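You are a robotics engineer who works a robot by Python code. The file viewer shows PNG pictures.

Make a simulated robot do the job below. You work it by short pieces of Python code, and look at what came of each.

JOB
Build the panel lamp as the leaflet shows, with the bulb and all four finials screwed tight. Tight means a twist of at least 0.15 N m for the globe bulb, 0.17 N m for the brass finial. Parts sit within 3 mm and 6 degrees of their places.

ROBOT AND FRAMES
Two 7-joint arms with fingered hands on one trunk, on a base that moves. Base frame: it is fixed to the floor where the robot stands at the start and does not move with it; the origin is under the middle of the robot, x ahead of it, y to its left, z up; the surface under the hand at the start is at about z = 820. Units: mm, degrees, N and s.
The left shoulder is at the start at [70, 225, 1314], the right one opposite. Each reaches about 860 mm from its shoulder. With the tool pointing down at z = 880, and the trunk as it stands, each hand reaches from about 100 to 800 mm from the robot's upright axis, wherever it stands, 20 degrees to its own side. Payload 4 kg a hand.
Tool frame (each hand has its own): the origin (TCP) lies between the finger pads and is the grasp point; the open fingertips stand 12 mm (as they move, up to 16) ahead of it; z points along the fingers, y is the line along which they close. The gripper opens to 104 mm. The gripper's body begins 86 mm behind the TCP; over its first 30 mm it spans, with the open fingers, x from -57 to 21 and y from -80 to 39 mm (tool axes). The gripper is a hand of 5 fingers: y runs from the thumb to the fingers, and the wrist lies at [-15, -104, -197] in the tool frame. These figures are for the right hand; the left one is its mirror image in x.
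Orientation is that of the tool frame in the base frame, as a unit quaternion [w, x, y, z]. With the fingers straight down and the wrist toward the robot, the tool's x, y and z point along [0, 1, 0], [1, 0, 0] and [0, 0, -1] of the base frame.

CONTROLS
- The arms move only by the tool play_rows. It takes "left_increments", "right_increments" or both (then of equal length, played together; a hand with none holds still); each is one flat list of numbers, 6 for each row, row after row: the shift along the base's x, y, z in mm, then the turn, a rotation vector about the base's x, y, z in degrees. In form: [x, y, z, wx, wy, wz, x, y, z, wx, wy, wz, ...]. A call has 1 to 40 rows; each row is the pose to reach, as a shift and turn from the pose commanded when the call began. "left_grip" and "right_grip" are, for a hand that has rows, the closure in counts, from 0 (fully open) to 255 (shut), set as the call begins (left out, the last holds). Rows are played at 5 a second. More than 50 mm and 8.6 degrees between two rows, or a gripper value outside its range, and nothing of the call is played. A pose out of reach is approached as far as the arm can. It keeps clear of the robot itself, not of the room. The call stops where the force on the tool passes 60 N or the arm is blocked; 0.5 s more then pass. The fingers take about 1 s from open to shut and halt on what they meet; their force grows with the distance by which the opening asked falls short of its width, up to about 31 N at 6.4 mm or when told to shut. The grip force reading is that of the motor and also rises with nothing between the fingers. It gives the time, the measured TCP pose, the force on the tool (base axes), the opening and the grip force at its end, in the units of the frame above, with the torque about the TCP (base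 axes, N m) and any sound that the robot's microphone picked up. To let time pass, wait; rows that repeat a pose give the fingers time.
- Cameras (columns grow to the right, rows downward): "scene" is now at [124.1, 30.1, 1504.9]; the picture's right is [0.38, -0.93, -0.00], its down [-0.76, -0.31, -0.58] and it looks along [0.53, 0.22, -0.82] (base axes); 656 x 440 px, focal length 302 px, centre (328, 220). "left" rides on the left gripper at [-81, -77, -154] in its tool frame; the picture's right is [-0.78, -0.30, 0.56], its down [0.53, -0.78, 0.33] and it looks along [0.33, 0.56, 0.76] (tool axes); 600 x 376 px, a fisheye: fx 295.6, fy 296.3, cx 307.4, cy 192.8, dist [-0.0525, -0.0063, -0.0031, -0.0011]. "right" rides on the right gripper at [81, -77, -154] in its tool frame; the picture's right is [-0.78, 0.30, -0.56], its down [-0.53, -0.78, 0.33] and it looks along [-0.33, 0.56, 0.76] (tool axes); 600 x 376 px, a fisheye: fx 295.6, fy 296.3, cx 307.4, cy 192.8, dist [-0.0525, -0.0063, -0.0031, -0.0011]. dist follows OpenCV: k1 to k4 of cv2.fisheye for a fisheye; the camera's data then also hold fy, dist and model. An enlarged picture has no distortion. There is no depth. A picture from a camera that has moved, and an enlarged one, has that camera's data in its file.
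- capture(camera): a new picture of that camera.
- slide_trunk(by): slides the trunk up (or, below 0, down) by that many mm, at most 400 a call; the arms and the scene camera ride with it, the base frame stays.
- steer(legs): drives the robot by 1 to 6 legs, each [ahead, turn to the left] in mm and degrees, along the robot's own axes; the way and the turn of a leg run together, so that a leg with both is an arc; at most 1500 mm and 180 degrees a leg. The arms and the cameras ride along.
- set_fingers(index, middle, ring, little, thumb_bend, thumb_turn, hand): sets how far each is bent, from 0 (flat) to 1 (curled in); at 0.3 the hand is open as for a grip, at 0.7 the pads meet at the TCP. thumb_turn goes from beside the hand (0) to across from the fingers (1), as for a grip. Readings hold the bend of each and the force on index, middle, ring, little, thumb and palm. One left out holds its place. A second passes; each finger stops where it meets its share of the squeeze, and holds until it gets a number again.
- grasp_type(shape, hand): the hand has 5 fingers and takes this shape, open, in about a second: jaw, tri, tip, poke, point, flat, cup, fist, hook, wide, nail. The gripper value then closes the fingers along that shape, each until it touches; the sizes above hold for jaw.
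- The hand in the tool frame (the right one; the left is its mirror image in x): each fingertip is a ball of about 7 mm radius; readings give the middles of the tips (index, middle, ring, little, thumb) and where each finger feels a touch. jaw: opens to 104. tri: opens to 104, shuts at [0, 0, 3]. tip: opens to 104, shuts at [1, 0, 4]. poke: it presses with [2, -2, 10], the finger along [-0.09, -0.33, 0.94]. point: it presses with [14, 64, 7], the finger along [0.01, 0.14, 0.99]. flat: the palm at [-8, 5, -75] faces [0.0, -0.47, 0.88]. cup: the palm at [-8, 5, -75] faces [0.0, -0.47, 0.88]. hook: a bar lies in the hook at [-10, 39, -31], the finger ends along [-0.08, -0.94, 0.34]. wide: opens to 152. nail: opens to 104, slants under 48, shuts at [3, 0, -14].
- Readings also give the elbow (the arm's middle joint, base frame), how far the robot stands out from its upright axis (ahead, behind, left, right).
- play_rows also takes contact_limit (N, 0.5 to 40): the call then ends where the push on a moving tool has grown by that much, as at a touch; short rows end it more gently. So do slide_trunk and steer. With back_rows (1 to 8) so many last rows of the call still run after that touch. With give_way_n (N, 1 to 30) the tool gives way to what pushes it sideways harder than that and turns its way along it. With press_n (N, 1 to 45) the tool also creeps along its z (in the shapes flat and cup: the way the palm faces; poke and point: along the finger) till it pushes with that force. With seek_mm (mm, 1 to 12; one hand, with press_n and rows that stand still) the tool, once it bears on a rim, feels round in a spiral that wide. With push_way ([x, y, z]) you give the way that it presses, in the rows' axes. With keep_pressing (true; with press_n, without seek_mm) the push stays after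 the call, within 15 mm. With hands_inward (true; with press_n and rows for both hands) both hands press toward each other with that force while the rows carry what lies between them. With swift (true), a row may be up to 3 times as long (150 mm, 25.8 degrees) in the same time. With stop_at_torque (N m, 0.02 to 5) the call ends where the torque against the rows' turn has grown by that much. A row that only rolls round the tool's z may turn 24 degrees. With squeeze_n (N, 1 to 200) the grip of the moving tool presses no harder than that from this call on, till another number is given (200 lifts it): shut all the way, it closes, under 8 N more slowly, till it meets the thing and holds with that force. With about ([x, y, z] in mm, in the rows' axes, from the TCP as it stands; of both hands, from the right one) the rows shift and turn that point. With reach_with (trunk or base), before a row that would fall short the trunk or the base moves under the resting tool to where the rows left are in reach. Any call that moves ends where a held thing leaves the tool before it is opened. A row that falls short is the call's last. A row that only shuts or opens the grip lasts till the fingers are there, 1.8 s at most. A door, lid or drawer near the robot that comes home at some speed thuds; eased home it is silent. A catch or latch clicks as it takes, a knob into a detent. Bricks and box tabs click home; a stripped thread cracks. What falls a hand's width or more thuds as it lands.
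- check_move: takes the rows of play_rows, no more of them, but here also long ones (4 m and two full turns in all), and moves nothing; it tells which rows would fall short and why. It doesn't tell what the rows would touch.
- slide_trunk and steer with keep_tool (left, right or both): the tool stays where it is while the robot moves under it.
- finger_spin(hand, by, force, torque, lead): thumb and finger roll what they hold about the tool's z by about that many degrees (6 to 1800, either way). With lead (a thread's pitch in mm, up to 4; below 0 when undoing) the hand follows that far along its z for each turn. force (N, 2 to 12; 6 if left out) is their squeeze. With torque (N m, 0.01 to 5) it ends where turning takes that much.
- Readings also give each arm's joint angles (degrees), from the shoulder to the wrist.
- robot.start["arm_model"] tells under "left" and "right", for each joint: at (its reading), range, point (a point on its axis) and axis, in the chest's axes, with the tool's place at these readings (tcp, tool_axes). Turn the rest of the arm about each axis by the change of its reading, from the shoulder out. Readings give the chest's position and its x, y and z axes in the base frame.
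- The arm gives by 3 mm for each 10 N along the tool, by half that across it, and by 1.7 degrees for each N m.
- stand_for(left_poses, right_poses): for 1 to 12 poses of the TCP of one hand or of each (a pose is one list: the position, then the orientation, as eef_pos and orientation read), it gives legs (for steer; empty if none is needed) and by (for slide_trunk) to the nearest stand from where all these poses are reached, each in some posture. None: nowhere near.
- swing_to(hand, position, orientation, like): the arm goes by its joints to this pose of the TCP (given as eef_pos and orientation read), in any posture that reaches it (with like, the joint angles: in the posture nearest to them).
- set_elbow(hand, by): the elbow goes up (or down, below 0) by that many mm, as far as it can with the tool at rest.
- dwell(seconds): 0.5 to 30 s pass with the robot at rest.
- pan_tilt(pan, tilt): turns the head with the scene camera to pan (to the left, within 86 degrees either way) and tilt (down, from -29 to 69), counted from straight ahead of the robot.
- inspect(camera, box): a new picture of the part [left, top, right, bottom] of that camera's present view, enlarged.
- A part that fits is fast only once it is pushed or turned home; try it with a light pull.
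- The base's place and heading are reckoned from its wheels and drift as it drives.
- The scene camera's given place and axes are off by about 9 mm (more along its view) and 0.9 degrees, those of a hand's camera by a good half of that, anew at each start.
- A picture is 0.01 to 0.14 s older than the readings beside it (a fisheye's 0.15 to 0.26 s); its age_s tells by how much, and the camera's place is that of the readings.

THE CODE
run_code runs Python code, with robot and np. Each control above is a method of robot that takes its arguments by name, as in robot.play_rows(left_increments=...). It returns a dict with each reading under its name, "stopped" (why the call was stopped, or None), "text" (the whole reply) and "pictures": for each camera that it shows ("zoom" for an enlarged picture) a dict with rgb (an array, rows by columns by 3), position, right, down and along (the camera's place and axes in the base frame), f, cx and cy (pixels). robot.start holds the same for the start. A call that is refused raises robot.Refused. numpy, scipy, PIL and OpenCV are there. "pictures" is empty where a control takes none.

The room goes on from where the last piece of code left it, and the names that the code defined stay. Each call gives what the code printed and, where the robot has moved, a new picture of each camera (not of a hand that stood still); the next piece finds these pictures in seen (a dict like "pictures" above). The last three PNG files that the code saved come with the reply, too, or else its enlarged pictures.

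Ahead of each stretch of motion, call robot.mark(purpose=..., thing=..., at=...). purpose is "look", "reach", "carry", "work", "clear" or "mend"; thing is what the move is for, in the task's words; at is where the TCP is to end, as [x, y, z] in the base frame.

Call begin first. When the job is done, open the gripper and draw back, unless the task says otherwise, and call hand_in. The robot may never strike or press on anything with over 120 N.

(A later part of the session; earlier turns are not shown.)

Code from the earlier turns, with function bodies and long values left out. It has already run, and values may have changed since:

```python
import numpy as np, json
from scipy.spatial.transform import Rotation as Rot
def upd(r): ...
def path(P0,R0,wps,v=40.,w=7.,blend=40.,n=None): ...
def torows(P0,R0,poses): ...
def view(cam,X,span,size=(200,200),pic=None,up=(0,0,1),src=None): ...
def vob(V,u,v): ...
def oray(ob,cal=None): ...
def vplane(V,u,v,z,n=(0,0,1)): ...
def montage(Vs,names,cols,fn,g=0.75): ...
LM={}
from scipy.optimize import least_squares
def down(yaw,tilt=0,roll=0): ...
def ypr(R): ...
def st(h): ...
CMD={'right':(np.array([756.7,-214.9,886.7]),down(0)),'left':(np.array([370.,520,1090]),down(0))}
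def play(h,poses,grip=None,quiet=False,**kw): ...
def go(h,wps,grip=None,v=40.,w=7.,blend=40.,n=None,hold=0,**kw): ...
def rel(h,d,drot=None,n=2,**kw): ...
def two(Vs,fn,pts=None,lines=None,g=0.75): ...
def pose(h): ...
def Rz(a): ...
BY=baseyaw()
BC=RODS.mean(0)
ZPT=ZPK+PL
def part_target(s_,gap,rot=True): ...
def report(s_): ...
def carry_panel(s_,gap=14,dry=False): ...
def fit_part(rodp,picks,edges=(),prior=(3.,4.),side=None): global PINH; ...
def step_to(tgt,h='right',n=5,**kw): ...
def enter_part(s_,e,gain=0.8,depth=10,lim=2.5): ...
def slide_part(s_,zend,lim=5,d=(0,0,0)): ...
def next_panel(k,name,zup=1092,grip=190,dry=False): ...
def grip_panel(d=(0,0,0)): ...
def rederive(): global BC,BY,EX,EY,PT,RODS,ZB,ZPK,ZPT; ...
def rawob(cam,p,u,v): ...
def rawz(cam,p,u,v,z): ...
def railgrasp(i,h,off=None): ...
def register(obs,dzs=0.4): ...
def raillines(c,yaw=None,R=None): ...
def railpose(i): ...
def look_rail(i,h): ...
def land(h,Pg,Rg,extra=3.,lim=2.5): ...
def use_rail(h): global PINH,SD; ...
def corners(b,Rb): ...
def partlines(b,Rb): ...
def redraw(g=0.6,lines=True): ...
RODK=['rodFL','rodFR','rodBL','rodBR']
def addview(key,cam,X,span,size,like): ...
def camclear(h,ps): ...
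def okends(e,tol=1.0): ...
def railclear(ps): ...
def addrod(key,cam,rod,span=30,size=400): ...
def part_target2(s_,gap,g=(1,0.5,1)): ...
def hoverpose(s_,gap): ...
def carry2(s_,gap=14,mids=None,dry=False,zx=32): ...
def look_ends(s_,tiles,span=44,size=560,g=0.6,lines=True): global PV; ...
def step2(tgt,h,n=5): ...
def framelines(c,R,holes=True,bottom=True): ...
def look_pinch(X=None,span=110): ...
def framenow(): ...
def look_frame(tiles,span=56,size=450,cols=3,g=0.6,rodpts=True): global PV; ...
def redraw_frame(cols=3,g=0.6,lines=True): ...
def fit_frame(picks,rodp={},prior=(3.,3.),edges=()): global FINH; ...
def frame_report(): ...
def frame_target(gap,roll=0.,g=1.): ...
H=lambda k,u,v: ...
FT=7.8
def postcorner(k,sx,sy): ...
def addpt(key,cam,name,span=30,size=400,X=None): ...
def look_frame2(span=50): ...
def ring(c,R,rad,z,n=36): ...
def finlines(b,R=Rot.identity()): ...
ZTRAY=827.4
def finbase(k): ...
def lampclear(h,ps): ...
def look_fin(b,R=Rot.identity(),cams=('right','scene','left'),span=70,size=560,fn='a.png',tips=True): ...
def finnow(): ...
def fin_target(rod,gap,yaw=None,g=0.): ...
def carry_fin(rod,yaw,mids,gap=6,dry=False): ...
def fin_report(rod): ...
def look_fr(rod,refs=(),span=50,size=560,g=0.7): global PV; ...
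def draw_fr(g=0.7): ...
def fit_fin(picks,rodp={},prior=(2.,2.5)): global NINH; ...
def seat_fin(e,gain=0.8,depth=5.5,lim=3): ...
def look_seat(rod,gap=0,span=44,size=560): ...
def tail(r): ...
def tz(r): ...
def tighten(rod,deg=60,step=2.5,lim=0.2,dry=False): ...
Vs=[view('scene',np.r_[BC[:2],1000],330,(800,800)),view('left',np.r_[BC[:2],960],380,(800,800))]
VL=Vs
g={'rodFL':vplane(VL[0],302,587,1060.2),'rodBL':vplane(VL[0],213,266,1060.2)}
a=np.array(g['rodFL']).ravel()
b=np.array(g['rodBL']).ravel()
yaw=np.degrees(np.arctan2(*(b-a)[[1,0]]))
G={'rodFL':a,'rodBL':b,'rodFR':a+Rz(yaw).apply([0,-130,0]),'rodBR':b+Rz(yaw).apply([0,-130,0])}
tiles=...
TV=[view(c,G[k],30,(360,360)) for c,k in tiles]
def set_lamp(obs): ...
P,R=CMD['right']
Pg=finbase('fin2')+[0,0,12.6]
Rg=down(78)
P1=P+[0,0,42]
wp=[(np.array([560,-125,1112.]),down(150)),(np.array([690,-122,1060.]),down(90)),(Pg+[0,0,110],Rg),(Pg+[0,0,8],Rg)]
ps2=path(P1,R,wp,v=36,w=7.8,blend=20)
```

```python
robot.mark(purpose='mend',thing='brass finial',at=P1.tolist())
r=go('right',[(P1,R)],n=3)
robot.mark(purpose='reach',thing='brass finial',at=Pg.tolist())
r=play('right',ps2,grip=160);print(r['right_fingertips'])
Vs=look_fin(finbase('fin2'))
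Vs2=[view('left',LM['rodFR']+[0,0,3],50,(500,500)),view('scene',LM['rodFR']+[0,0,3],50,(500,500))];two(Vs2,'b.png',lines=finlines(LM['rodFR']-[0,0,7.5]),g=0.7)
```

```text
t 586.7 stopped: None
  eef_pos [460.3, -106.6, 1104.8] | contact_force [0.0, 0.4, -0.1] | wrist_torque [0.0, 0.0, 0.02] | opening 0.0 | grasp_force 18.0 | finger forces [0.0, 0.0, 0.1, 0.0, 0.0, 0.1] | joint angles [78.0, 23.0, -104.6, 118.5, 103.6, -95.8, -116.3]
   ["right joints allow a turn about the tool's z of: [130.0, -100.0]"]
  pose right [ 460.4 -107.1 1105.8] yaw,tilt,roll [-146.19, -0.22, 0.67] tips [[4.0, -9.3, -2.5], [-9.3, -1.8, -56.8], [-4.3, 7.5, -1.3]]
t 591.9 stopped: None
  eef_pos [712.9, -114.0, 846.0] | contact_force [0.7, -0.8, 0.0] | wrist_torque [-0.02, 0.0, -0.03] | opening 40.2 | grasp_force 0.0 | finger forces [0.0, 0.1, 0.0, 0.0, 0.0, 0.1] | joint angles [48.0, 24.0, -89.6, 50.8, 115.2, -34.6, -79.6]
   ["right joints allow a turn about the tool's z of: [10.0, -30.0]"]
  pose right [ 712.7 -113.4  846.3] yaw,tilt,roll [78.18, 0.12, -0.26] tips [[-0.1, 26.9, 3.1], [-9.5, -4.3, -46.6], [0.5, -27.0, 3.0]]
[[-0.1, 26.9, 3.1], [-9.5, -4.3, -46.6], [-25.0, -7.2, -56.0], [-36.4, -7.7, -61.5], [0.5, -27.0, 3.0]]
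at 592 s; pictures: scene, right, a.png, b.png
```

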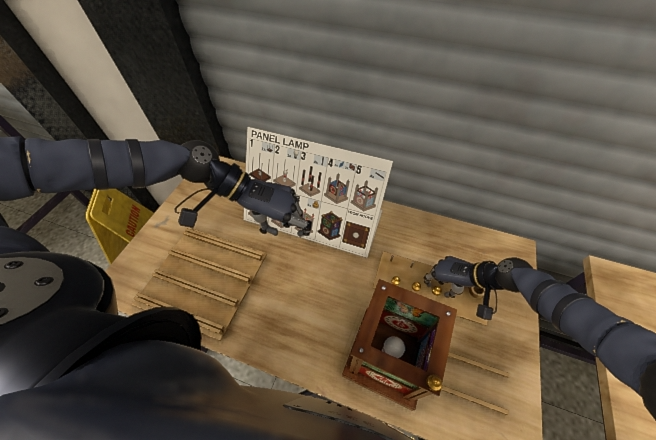

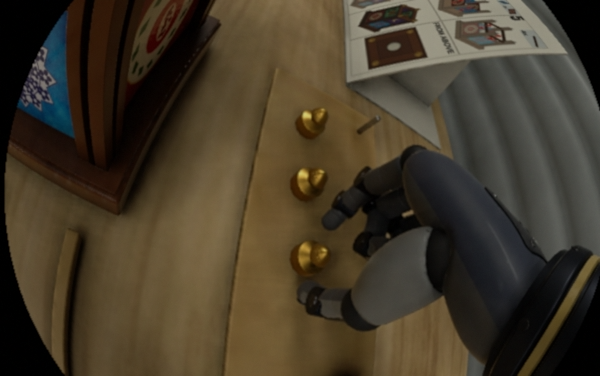

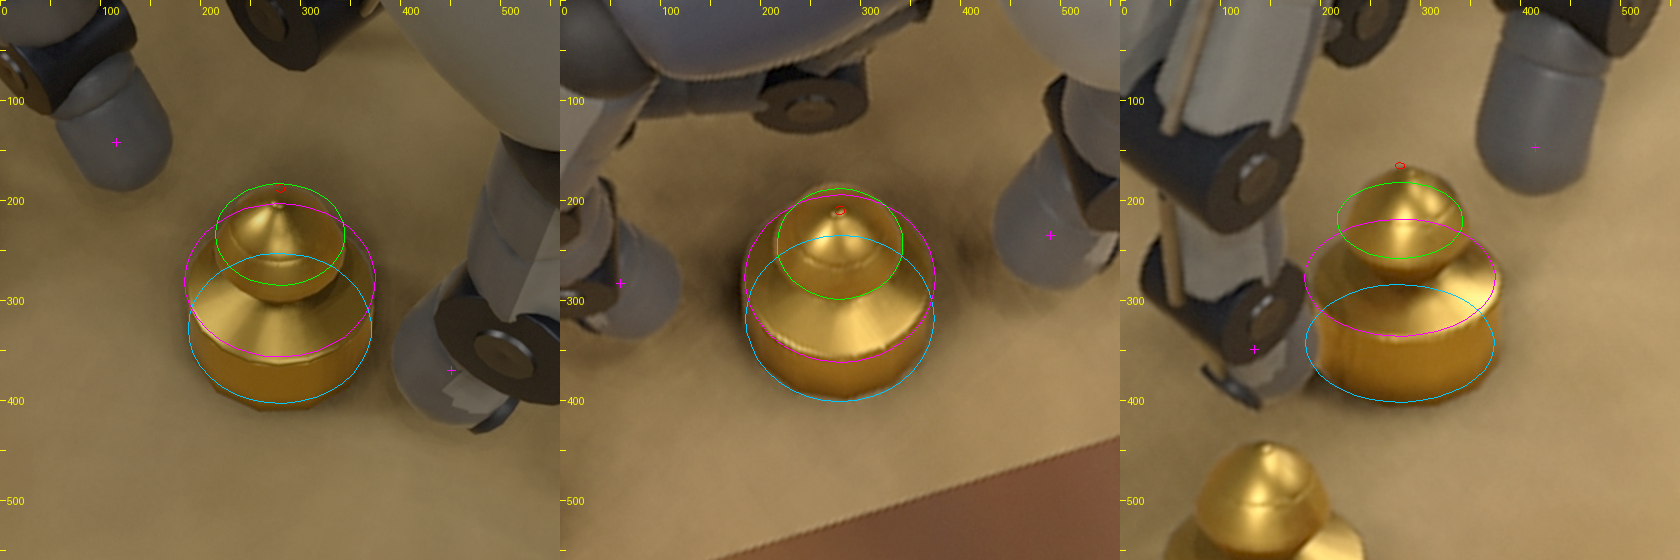

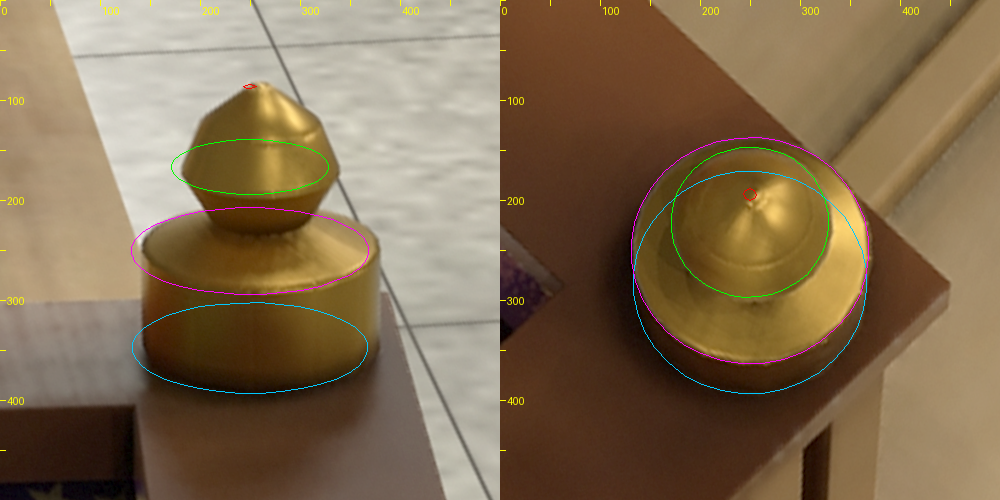

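```python
r=rel('right',[0,0,-7.6],n=3)
r=rel('right',[0,0,0],n=2,hold=2,grip=255,squeeze_n=8)
print(r['right_fingertips'],r.get('right_touch'))
t=np.array(r['right_fingertips']);NINH=(np.array([(t[0,0]+t[4,0])/2,(t[0,1]+t[4,1])/2+0.6,pose('right')[0][2]-ZTRAY]),Rot.from_euler('x',180,degrees=True));print(NINH[0])
f=r['right_finger forces']
if f[0]>4 and f[4]>4:
    r=carry_fin('rodFL',105,[(675,-100,1062,86),(560,-30,1108,98)],gap=7)
    if r: print(r.get('right_touch'));look_fr('rodFL',refs=('rBR','rBL','lBL','lBR','sBL'))
```

```text
t 592.9 stopped: None
  eef_pos [712.3, -113.0, 840.0] | contact_force [0.7, -0.3, 3.1] | wrist_torque [-0.08, 0.03, 0.03] | opening 40.3 | grasp_force 0.0 | finger forces [0.0, 0.1, 0.1, 0.1, 2.5, 0.0] | joint angles [47.2, 22.9, -88.6, 48.6, 115.6, -34.9, -81.4]
   ["right joints allow a turn about the tool's z of: [20.0, -30.0]"]
  pose right [ 712.6 -113.   839.7] yaw,tilt,roll [78.13, 0.16, -0.35] tips [[-0.1, 26.9, 3.1], [-9.5, -4.3, -46.6], [0.5, -27.0, 3.0]]
t 594.2 stopped: None
  eef_pos [713.8, -114.2, 839.8] | contact_force [-0.4, -1.3, 3.3] | wrist_torque [0.0, 0.05, 0.03] | opening 18.6 | grasp_force 5.0 | finger forces [5.2, 0.0, 0.0, 0.1, 3.4, 0.0] | joint angles [47.3, 23.0, -88.8, 48.8, 115.4, -34.9, -81.0]
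   ["right joints allow a turn about the tool's z of: [20.0, -30.0]"]
  pose right [ 713.7 -113.6  840.7] yaw,tilt,roll [78.13, 0.02, -0.37] tips [[-0.1, 16.4, 4.0], [-9.5, -4.3, -46.6], [0.1, -18.5, 3.2]]
[[-0.1, 16.4, 4.0], [-9.5, -4.3, -46.6], [-25.0, -7.2, -56.0], [-36.4, -7.7, -61.5], [0.1, -18.5, 3.2]] [[1.5, 15.2, 9.1], None, None, None, [0.7, -15.3, 5.3]]
[ 0.  -0.5 13.3]
at 594 s; pictures: scene, right
```

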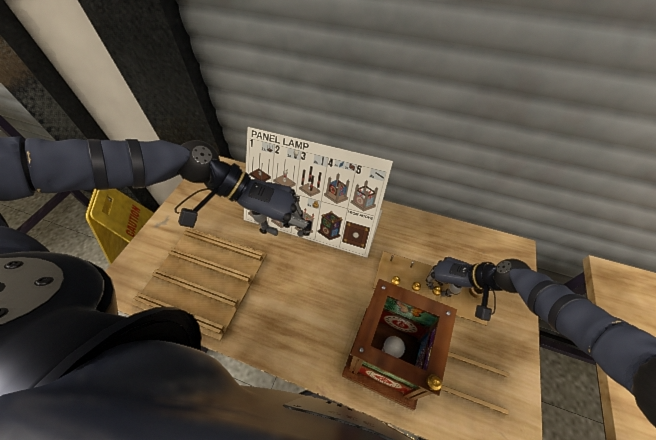

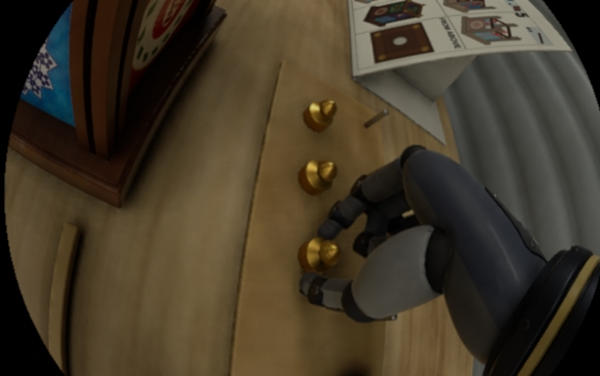

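```python
r=rel('right',[0,0,0.8],n=2,hold=1,grip=255,squeeze_n=8)
print(r['right_fingertips'],r.get('right_touch'))
t=np.array(r['right_fingertips']);NINH=(np.array([(t[0,0]+t[4,0])/2,(t[0,1]+t[4,1])/2+0.6,11.5]),Rot.from_euler('x',180,degrees=True));print(NINH[0])
f=r['right_finger forces']
if f[0]>4 and f[4]>4:
    r=carry_fin('rodFL',105,[(675,-100,1062,86),(560,-30,1108,98)],gap=7)
    if r: print(r.get('right_touch'));look_fr('rodFL',refs=('rBR','rBL','lBL','lBR','sBL'))
```

```text
t 595.3 stopped: None
  eef_pos [713.8, -114.5, 839.5] | contact_force [0.0, 0.9, 1.0] | wrist_torque [-0.02, 0.04, 0.04] | opening 19.5 | grasp_force 8.3 | finger forces [7.0, 0.0, 0.0, 0.1, 7.9, 0.0] | joint angles [47.2, 23.0, -88.7, 48.8, 115.5, -34.9, -81.2]
   ["right joints allow a turn about the tool's z of: [20.0, -30.0]"]
  pose right [ 713.6 -113.9  840.4] yaw,tilt,roll [78.19, 0.1, -0.31] tips [[1.1, 15.2, 4.2], [-7.3, -3.8, -56.2], [-0.4, -18.4, 3.5]]
[[1.1, 15.2, 4.2], [-7.3, -3.8, -56.2], [-25.4, -6.1, -64.5], [-36.4, -7.1, -69.3], [-0.4, -18.4, 3.5]] [[1.0, 11.4, 2.2], None, None, None, [-0.2, -12.6, 2.6]]
[ 0.4 -1.  11.5]
17 every row is in reach 36.3
t 599.2 stopped: None
  eef_pos [433.5, 28.6, 1078.1] | contact_force [-0.5, 0.3, -1.2] | wrist_torque [0.0, 0.0, -0.01] | opening 19.6 | grasp_force 7.8 | finger forces [7.1, 0.0, 0.1, 0.0, 7.1, 0.1] | joint angles [70.2, 28.2, -108.1, 128.6, 58.1, -43.6, 1.3]
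   ["right joints allow a turn about the tool's z of: [50.0, -180.0]"]
  pose right [ 432.9   29.6 1078.3] yaw,tilt,roll [104.98, 0.12, 0.04] tips [[1.1, 15.2, 4.2], [-7.8, -3.3, -57.3], [-0.2, -17.3, 3.2]]
[[0.6, 11.5, 3.2], None, None, None, [0.0, -12.2, 1.5]]
  base - rod tip [-1.9  0.7  6.6] lean deg [ 0.1 -0.1]
at 599 s; pictures: scene, right, a.png, b.png
```

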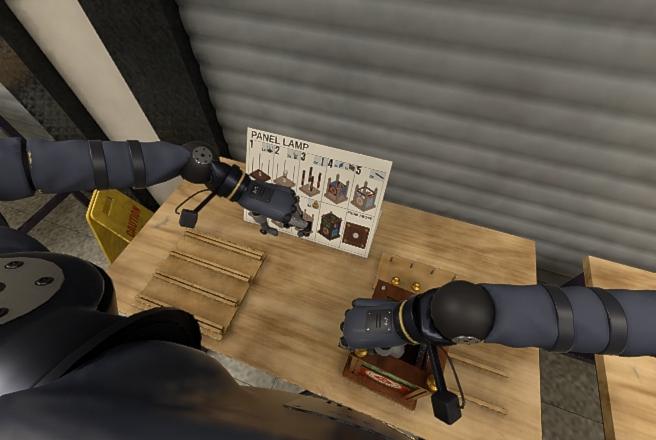

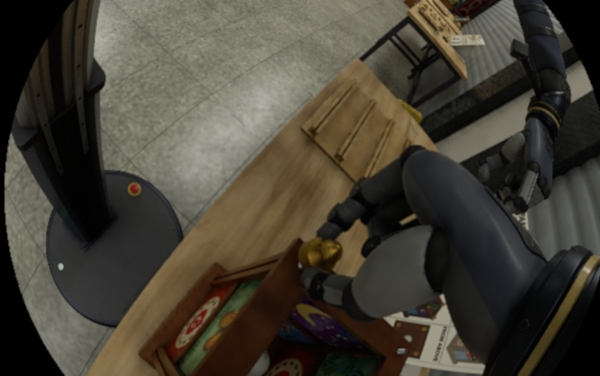

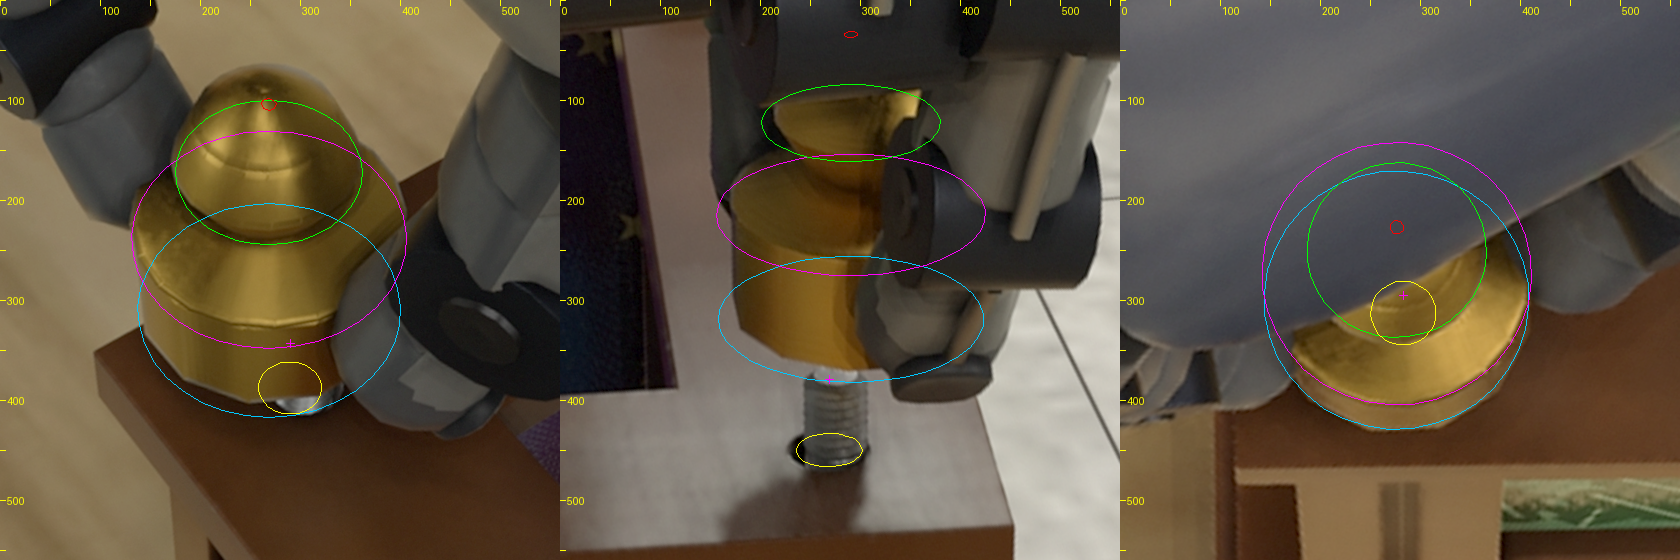

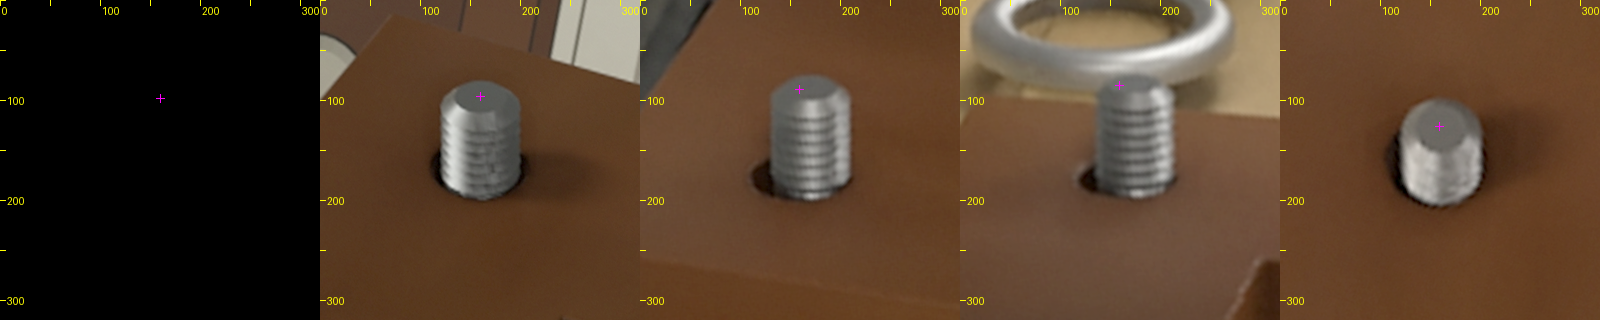

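```python
pk=[('r',200,388,'B'),('r',265,402,'B'),('r',265,326,'T'),('r',129,228,'T'),('r',403,215,'T'),('r',172,158,'A'),('r',356,158,'A'),('r',262,89,'X'),
 ('l',171,203,'T'),('l',174,310,'B'),('l',240,358,'B'),('l',300,370,'B'),('l',213,112,'A'),('s',280,402,'T'),('s',408,285,'T'),('s',176,355,'T'),('s',290,430,'B')]
e=fit_fin(pk,{'l':(276,377),'rBL':(161,97),'lBL':(171,87),'lBR':(176,84),'sBL':(161,127)})
```

```text
refine left [ 0.1  0.6 -0.1 -0.2 -0.3  2.6] cost 1.3
refine right [-0.   0.1  0.   0.  -0.   0.1] cost 0.0
moved [-0.2  0.2  1.8 -1.8  0.7] res [0.16, 0.17, 0.5, 0.14, 0.07, 0.19, 0.16, 0.32, 0.3, 0.13, 0.06, 0.47, 0.08, 0.01, 0.06, 0.45, 0.32]
  in hand [ 0.7 -0.9  9.7]
  base - rod tip [-2.2  0.7  8.4] lean deg [0.8 1.7]
at 599 s; pictures: a.png
```

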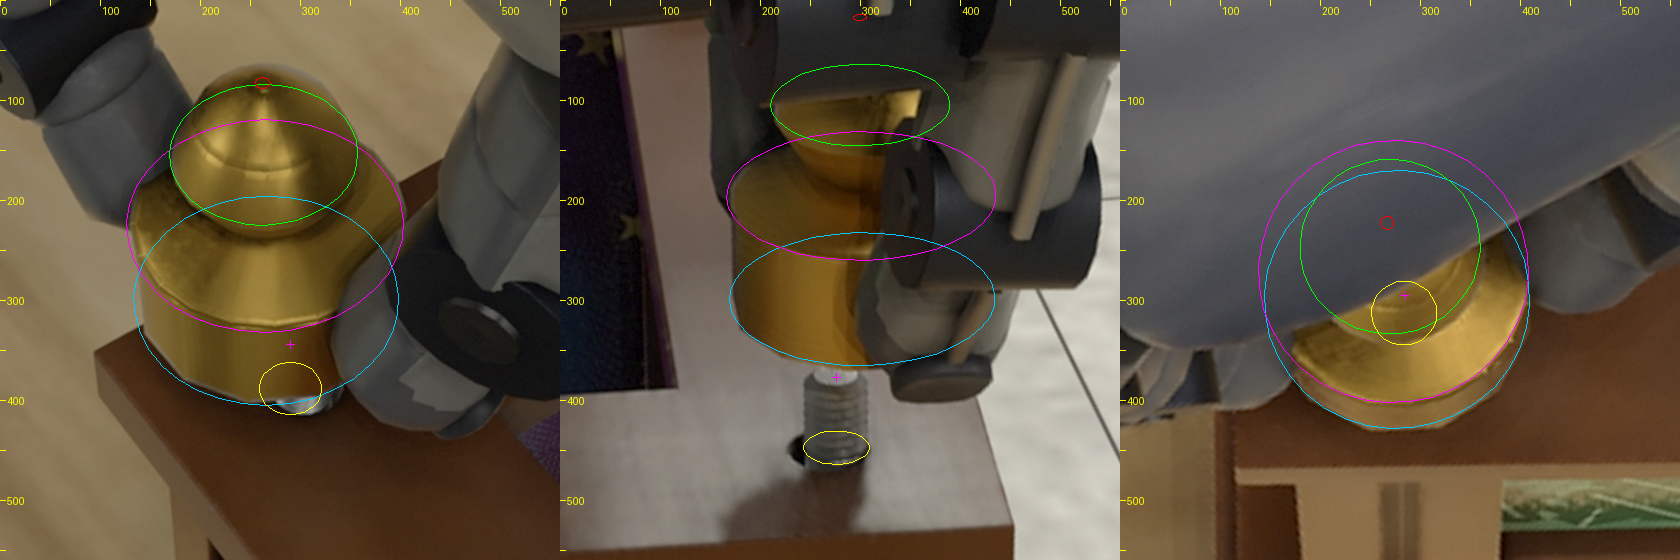

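```python
r=step2(fin_target('rodFL',2.0),'right')
look_fr('rodFL',refs=('rBL','lBL','lBR','sBL'))
```

```text
t 600.5 stopped: None
  eef_pos [436.1, 28.8, 1072.0] | contact_force [0.4, 0.0, -0.5] | wrist_torque [0.0, 0.0, 0.0] | opening 19.6 | grasp_force 8.6 | finger forces [7.1, 0.1, 0.0, 0.0, 7.0, 0.0] | joint angles [69.9, 28.3, -108.6, 127.6, 58.4, -42.8, 0.2]
   ["right joints allow a turn about the tool's z of: [50.0, -180.0]"]
  pose right [ 435.8   29.3 1072.2] yaw,tilt,roll [105.11, 0.15, 0.07] tips [[1.1, 15.2, 4.2], [-7.8, -3.3, -57.3], [-0.2, -17.3, 3.2]]
  base - rod tip [0.7 0.3 2.3] lean deg [0.8 1.7]
at 601 s; pictures: scene, right, a.png, b.png
```

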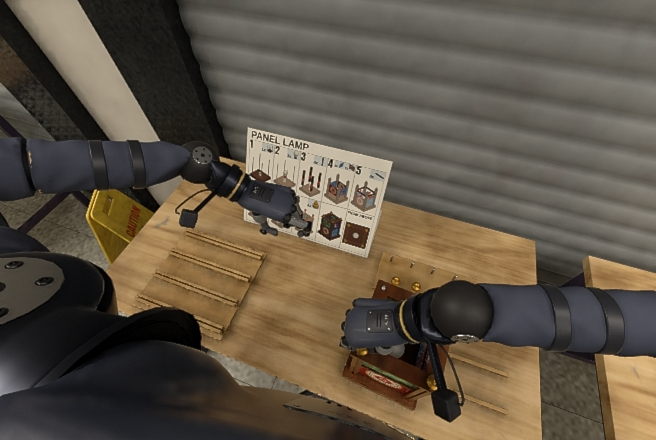

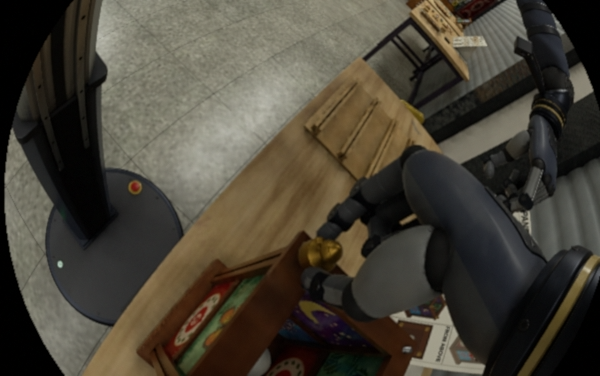

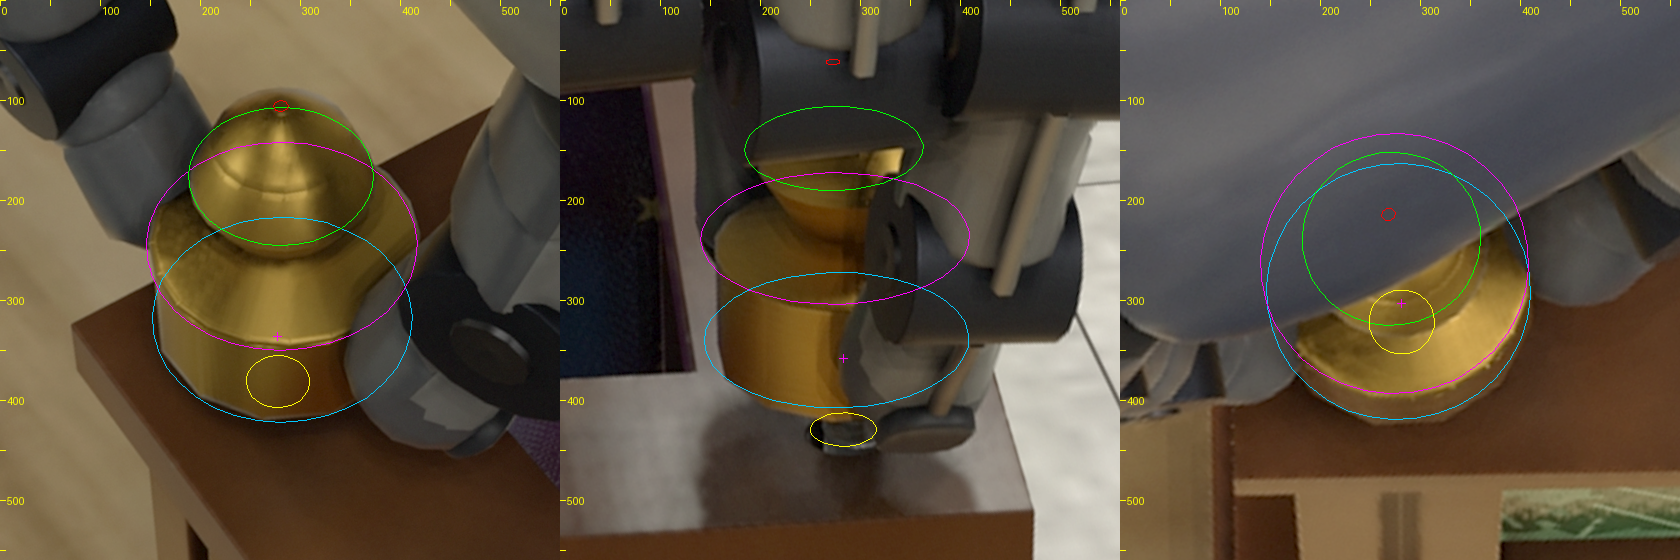

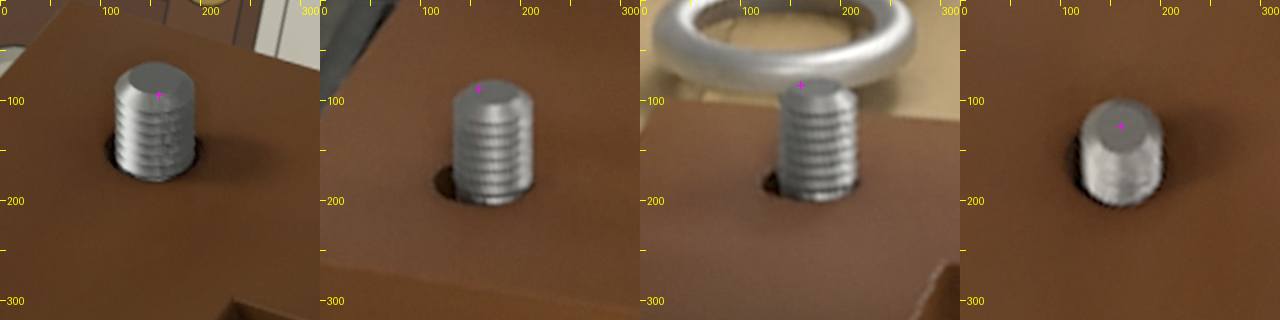

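```python
pk=[('r',215,408,'B'),('r',285,419,'B'),('r',280,346,'T'),('r',147,245,'T'),('r',421,232,'T'),('r',189,178,'A'),('r',374,178,'A'),('r',280,109,'X'),
 ('l',154,252,'T'),('l',160,358,'B'),('l',225,410,'B'),('l',280,419,'B'),('s',285,397,'T'),('s',410,280,'T'),('s',178,348,'T'),('s',290,425,'B')]
e=fit_fin(pk,{'l':(292,360),'rBL':(155,78),'lBL':(173,92),'lBR':(179,88),'sBL':(161,127)},prior=(1.5,1.5))
if np.hypot(e[0],e[1])<1.2:
    r=seat_fin(e,gain=0.6);print(r.get('right_touch'));look_fr('rodFL')
```

```text
refine left [ 0.2  0.5  0.3 -0.  -0.3  3.1] cost 1.8
refine right [-0.5 -0.5 -0.9 -0.   1.2 -0.7] cost 1.6
moved [ 0.2  0.2 -0.3 -0.4  0.3] res [0.27, 0.07, 0.18, 0.04, 0.44, 0.09, 0.01, 0.29, 0.02, 0.07, 0.04, 0.06, 0.14, 0.2, 0.37, 0.09]
  in hand [ 0.5 -0.8  9.9]
  base - rod tip [ 0.3 -0.1  1.2] lean deg [1.2 2.1]
t 602.5 stopped: stopped in row 6 (right hand): the force on the tool changed by as much as was asked; the commanded pose now lies on the row's line, as far along as the tool got
  eef_pos [435.3, 29.4, 1068.6] | contact_force [0.5, -0.2, 0.6] | wrist_torque [0.02, 0.02, -0.01] | opening 19.6 | grasp_force 8.4 | finger forces [7.2, 0.0, 0.0, 0.0, 7.6, 0.1] | joint angles [69.3, 28.2, -108.8, 127.2, 57.8, -42.6, 0.0]
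   ["right joints allow a turn about the tool's z of: [50.0, -180.0]", "stopped in row 6 (right hand): the force on the tool changed by as much as was asked; the commanded pose now lies on the row's line, as far along as the tool got"]
  pose right [ 435.    29.4 1068. ] yaw,tilt,roll [105.12, 0.15, 0.04] tips [[0.0, 14.9, 4.3], [-7.8, -3.3, -57.3], [-0.2, -17.3, 3.2]]
[[1.2, 10.6, 3.0], None, None, None, [-0.9, -11.9, 2.0]]
  base - rod tip [-0.   0.6 -2.1] lean deg [1.1 2.1]
at 602 s; pictures: scene, right, a.png
```

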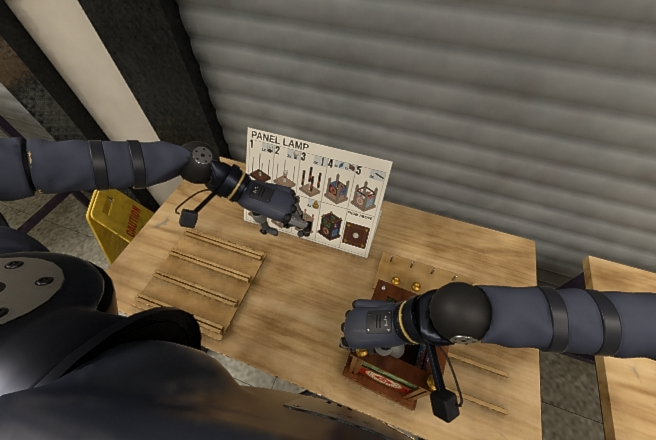

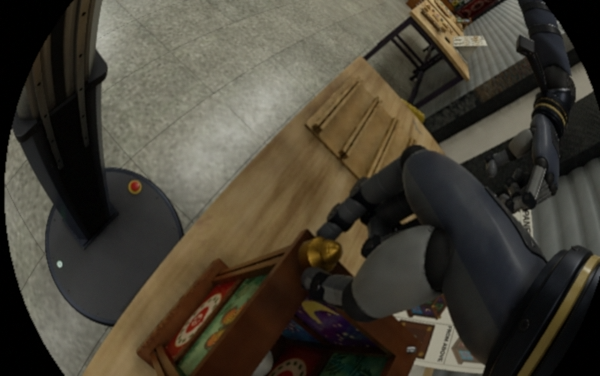

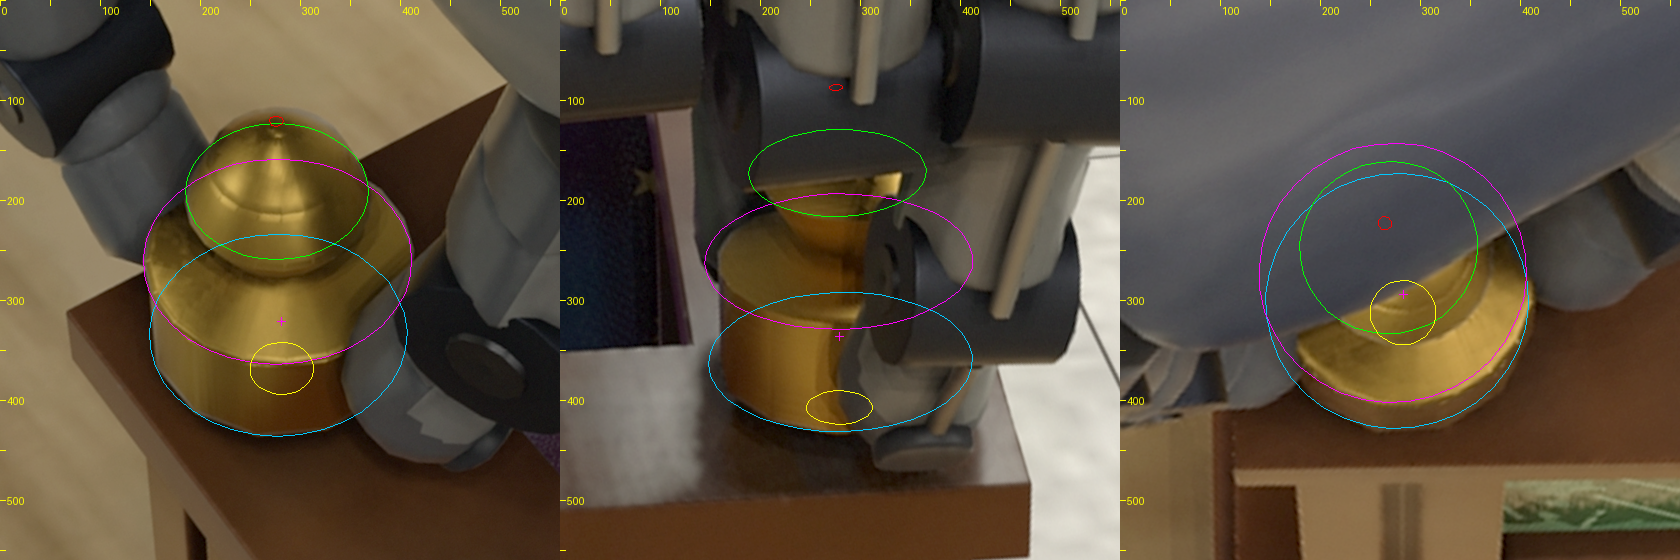

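```python
import inspect as _i
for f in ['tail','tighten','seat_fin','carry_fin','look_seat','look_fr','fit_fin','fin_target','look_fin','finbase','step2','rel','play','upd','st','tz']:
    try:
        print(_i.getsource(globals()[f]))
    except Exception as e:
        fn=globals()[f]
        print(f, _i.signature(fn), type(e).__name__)
print(pose('right')[0], ypr(pose('right')[1]))
print(NINH)
```

```text
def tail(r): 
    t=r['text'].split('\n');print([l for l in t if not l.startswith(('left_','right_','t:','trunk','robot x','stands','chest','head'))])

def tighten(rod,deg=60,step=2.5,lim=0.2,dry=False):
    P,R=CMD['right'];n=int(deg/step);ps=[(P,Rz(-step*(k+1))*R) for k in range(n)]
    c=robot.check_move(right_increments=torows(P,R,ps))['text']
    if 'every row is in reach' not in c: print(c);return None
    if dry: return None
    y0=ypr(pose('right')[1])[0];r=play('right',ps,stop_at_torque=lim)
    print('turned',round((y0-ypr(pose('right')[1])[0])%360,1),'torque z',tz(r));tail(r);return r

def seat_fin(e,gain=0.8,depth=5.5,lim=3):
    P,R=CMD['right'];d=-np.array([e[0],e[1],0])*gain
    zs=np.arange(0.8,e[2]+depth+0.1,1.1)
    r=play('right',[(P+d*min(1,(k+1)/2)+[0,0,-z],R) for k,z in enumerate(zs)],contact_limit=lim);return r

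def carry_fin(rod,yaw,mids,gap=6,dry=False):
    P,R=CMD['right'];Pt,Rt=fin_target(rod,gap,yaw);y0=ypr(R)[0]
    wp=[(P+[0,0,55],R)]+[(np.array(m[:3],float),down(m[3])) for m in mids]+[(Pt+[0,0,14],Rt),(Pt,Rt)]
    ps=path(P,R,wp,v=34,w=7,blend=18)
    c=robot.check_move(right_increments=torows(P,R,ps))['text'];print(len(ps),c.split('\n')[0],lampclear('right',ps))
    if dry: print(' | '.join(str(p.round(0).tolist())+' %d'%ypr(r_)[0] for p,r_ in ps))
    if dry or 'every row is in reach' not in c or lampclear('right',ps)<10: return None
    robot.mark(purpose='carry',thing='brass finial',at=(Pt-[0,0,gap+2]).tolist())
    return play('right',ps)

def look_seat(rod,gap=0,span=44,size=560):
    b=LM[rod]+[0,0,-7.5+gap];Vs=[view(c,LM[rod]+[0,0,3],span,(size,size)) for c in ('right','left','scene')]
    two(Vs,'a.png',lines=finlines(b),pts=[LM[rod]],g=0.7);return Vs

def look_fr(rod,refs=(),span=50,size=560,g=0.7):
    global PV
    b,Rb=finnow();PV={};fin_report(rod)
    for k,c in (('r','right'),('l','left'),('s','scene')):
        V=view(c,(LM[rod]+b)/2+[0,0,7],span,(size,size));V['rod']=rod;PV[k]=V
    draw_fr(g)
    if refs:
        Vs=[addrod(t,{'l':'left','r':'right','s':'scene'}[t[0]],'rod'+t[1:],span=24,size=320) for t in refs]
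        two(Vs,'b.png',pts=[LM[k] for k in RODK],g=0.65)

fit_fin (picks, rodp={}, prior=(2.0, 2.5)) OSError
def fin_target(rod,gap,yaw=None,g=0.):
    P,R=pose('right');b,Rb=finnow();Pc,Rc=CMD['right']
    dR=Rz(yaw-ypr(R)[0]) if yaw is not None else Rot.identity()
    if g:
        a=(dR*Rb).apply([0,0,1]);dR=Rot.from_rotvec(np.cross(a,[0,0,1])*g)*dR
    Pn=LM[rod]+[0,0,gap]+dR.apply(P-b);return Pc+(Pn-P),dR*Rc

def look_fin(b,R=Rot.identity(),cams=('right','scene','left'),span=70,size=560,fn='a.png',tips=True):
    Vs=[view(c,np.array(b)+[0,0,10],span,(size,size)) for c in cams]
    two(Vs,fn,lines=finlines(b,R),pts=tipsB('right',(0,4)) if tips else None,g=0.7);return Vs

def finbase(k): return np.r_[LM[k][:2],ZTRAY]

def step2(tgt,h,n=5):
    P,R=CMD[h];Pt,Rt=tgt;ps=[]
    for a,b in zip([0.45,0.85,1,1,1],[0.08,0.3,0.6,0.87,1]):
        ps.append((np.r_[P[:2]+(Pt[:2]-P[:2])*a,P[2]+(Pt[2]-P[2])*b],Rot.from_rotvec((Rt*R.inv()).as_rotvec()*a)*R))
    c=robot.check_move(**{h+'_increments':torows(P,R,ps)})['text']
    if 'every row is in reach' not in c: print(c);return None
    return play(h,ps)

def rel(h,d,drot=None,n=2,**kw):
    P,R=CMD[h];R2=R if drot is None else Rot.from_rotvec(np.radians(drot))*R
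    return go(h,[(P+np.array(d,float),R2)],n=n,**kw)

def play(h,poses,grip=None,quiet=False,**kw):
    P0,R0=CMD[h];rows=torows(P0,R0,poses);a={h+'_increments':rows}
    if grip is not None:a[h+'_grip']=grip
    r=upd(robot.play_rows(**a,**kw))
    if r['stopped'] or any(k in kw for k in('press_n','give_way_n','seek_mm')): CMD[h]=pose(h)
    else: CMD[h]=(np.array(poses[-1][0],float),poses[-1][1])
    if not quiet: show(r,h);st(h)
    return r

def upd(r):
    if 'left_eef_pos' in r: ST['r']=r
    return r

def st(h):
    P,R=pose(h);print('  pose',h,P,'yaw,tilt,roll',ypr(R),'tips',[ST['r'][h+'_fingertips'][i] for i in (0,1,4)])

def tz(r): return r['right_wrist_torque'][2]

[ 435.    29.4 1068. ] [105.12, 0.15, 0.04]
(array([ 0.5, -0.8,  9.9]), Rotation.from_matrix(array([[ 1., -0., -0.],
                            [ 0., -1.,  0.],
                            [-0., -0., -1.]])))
at 602 s; pictures: none, as the robot has not moved
```

```python
robot.mark(purpose='work',thing='brass finial',at=[435,29,1064])
r=upd(robot.finger_spin(hand='right',by=1260,force=6,lead=0.7))
CMD['right']=pose('right');tail(r);st('right')
Vs=look_seat('rodFL',0)
```

```text
['fingers rolled: 1240.0', 'strokes: 28', 'stopped: it turns too hard, or the strokes slip, at about 0.29 N m']
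  pose right [ 436.3   29.5 1065.7] yaw,tilt,roll [105.11, 0.09, 0.08] tips [[0.9, 20.0, 2.5], [-8.2, -2.4, -51.2], [0.0, -22.1, 3.4]]
at 658 s; pictures: scene, right, a.png
```

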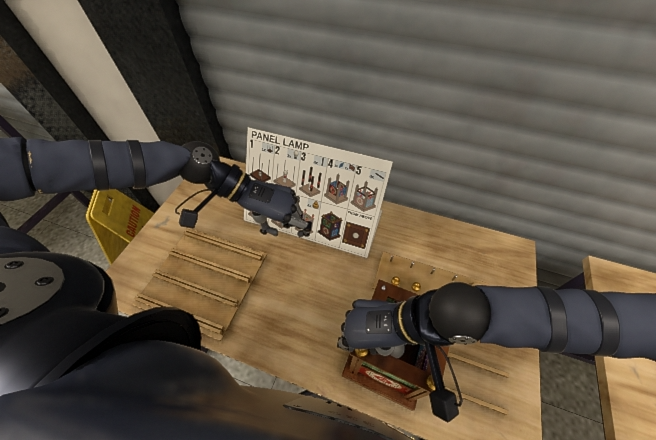

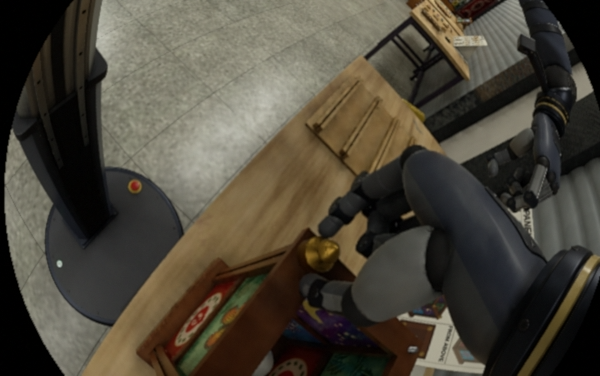

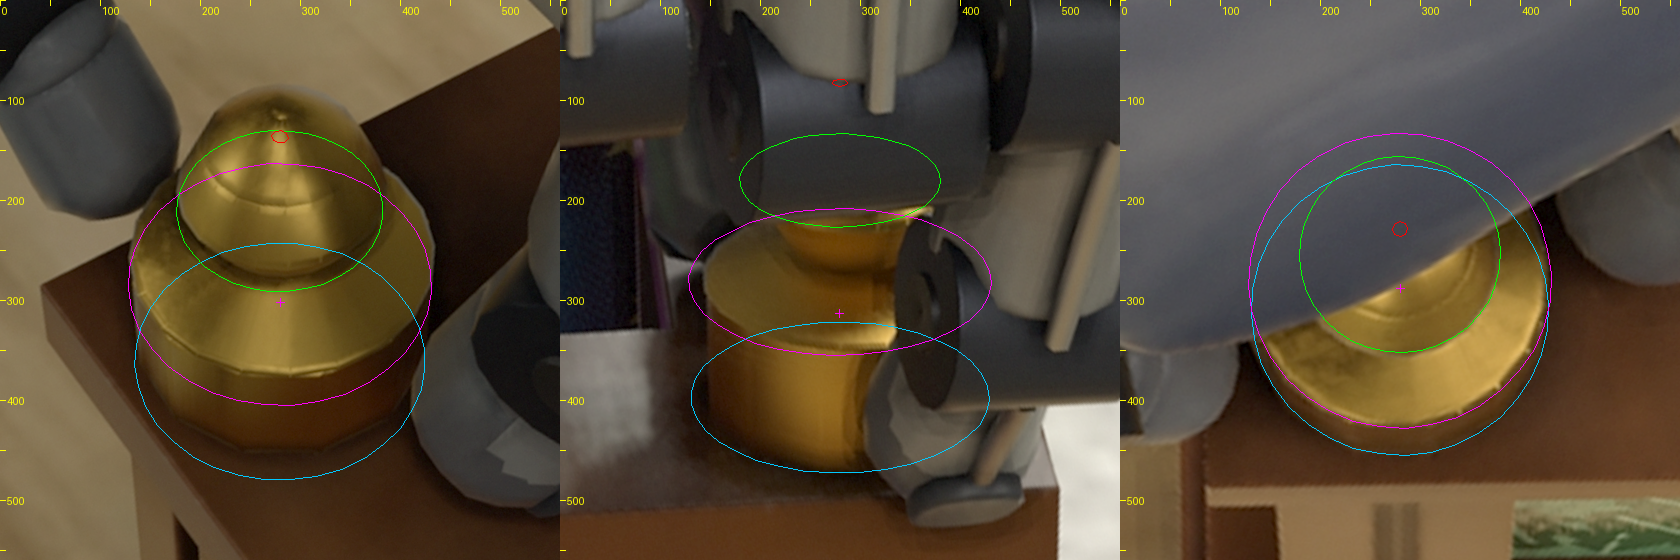

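```python
print(r['text'])
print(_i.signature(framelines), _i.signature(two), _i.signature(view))
b=LM['rodFL']+[0,0,-7.5]
Vs=[view(c,LM['rodFL']+[0,0,0],80,(560,560)) for c in ('right','left','scene')]
two(Vs,'a.png',lines=finlines(b)+framelines(),g=0.6)
b=LM['rodFR']+[0,0,-7.5]
Vs=[view(c,LM['rodFR']+[0,0,0],80,(560,560)) for c in ('right','left','scene')]
two(Vs,'b.png',lines=finlines(b)+framelines(),g=0.6)
```

```text
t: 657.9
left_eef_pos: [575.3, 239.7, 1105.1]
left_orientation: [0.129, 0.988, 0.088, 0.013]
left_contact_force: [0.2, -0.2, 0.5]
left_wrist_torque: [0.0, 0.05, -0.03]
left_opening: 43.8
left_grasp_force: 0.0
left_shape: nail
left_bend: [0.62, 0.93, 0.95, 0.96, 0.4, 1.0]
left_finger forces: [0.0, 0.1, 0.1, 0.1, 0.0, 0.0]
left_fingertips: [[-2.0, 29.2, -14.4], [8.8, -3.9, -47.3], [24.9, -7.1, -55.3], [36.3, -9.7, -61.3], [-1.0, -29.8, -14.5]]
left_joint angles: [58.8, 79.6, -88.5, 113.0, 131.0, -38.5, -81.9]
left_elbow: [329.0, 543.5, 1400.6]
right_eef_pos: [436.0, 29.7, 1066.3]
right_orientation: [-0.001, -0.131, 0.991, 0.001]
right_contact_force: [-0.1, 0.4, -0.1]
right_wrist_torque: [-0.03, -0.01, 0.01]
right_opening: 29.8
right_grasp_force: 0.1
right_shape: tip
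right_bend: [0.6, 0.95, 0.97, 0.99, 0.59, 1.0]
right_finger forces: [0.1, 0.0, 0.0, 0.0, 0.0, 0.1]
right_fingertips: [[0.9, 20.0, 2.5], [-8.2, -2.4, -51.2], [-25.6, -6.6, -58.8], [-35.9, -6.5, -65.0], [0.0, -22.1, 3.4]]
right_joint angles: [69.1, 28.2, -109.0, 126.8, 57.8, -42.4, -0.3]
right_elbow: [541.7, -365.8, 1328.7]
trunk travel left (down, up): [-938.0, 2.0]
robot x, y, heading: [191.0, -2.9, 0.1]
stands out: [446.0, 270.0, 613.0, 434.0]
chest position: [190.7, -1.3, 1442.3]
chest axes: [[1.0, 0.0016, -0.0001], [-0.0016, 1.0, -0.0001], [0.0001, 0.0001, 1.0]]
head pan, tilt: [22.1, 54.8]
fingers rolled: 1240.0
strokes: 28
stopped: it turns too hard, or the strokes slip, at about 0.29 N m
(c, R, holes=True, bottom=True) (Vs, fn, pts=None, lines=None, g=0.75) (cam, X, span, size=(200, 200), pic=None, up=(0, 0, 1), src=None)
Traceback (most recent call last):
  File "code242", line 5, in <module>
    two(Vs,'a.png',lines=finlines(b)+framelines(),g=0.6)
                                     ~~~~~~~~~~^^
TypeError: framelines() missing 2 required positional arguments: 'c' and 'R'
at 658 s; pictures: 2739_zoom.png, 2741_zoom.png, 2743_zoom.png
```

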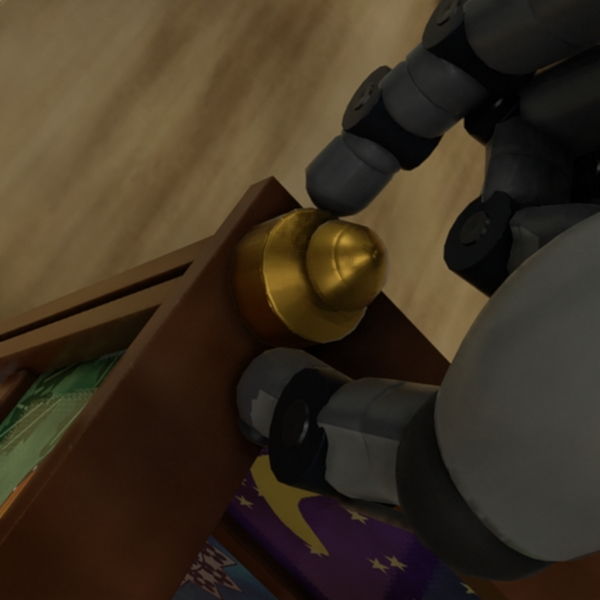

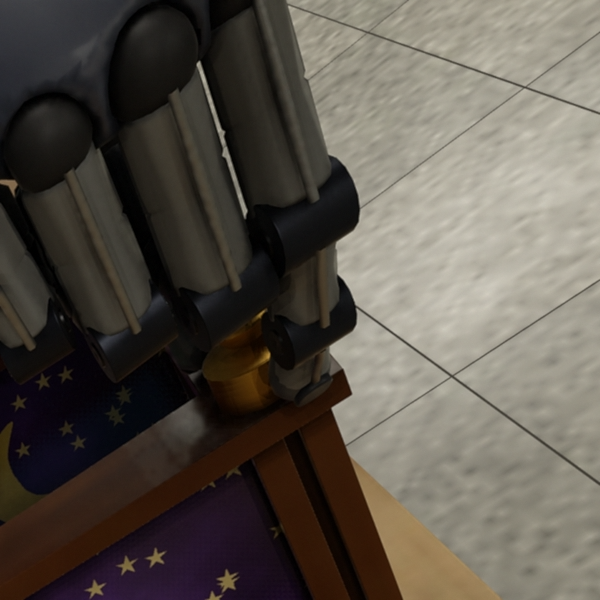

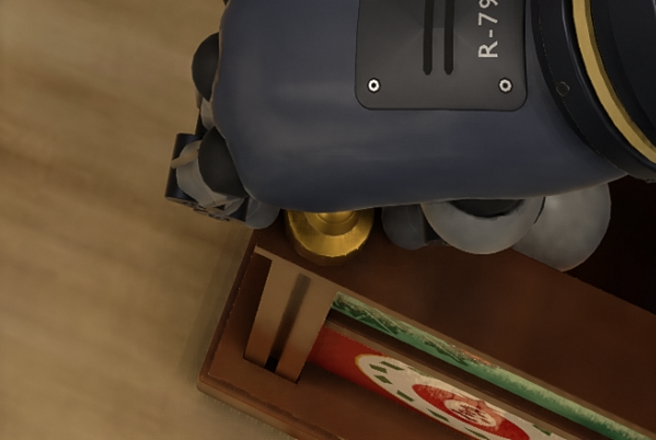

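```python
Vs=[view(c,LM[k],24,(400,400)) for c,k in (('left','rodBL'),('left','rodBR'),('right','rodBL'),('scene','rodBL'))]
two(Vs,'a.png',pts=[LM[k] for k in RODK],g=0.65)
Vs=[view(c,LM[k]+[0,0,-2],60,(560,560)) for c,k in (('left','rodFL'),('scene','rodFR'),('right','rodFR'))]
two(Vs,'b.png',lines=finlines(LM['rodFR']+[0,0,-7.5]),g=0.6)
print(LM['fin0'],LM['fin1'],LM['fin2'],LM['fin3'])
```

```text
[697.3  -1.9 847. ] [702.8 -59.3 847. ] [ 712.6 -114.   847. ] [ 685.5 -171.   847. ]
at 658 s; pictures: a.png, b.png
```

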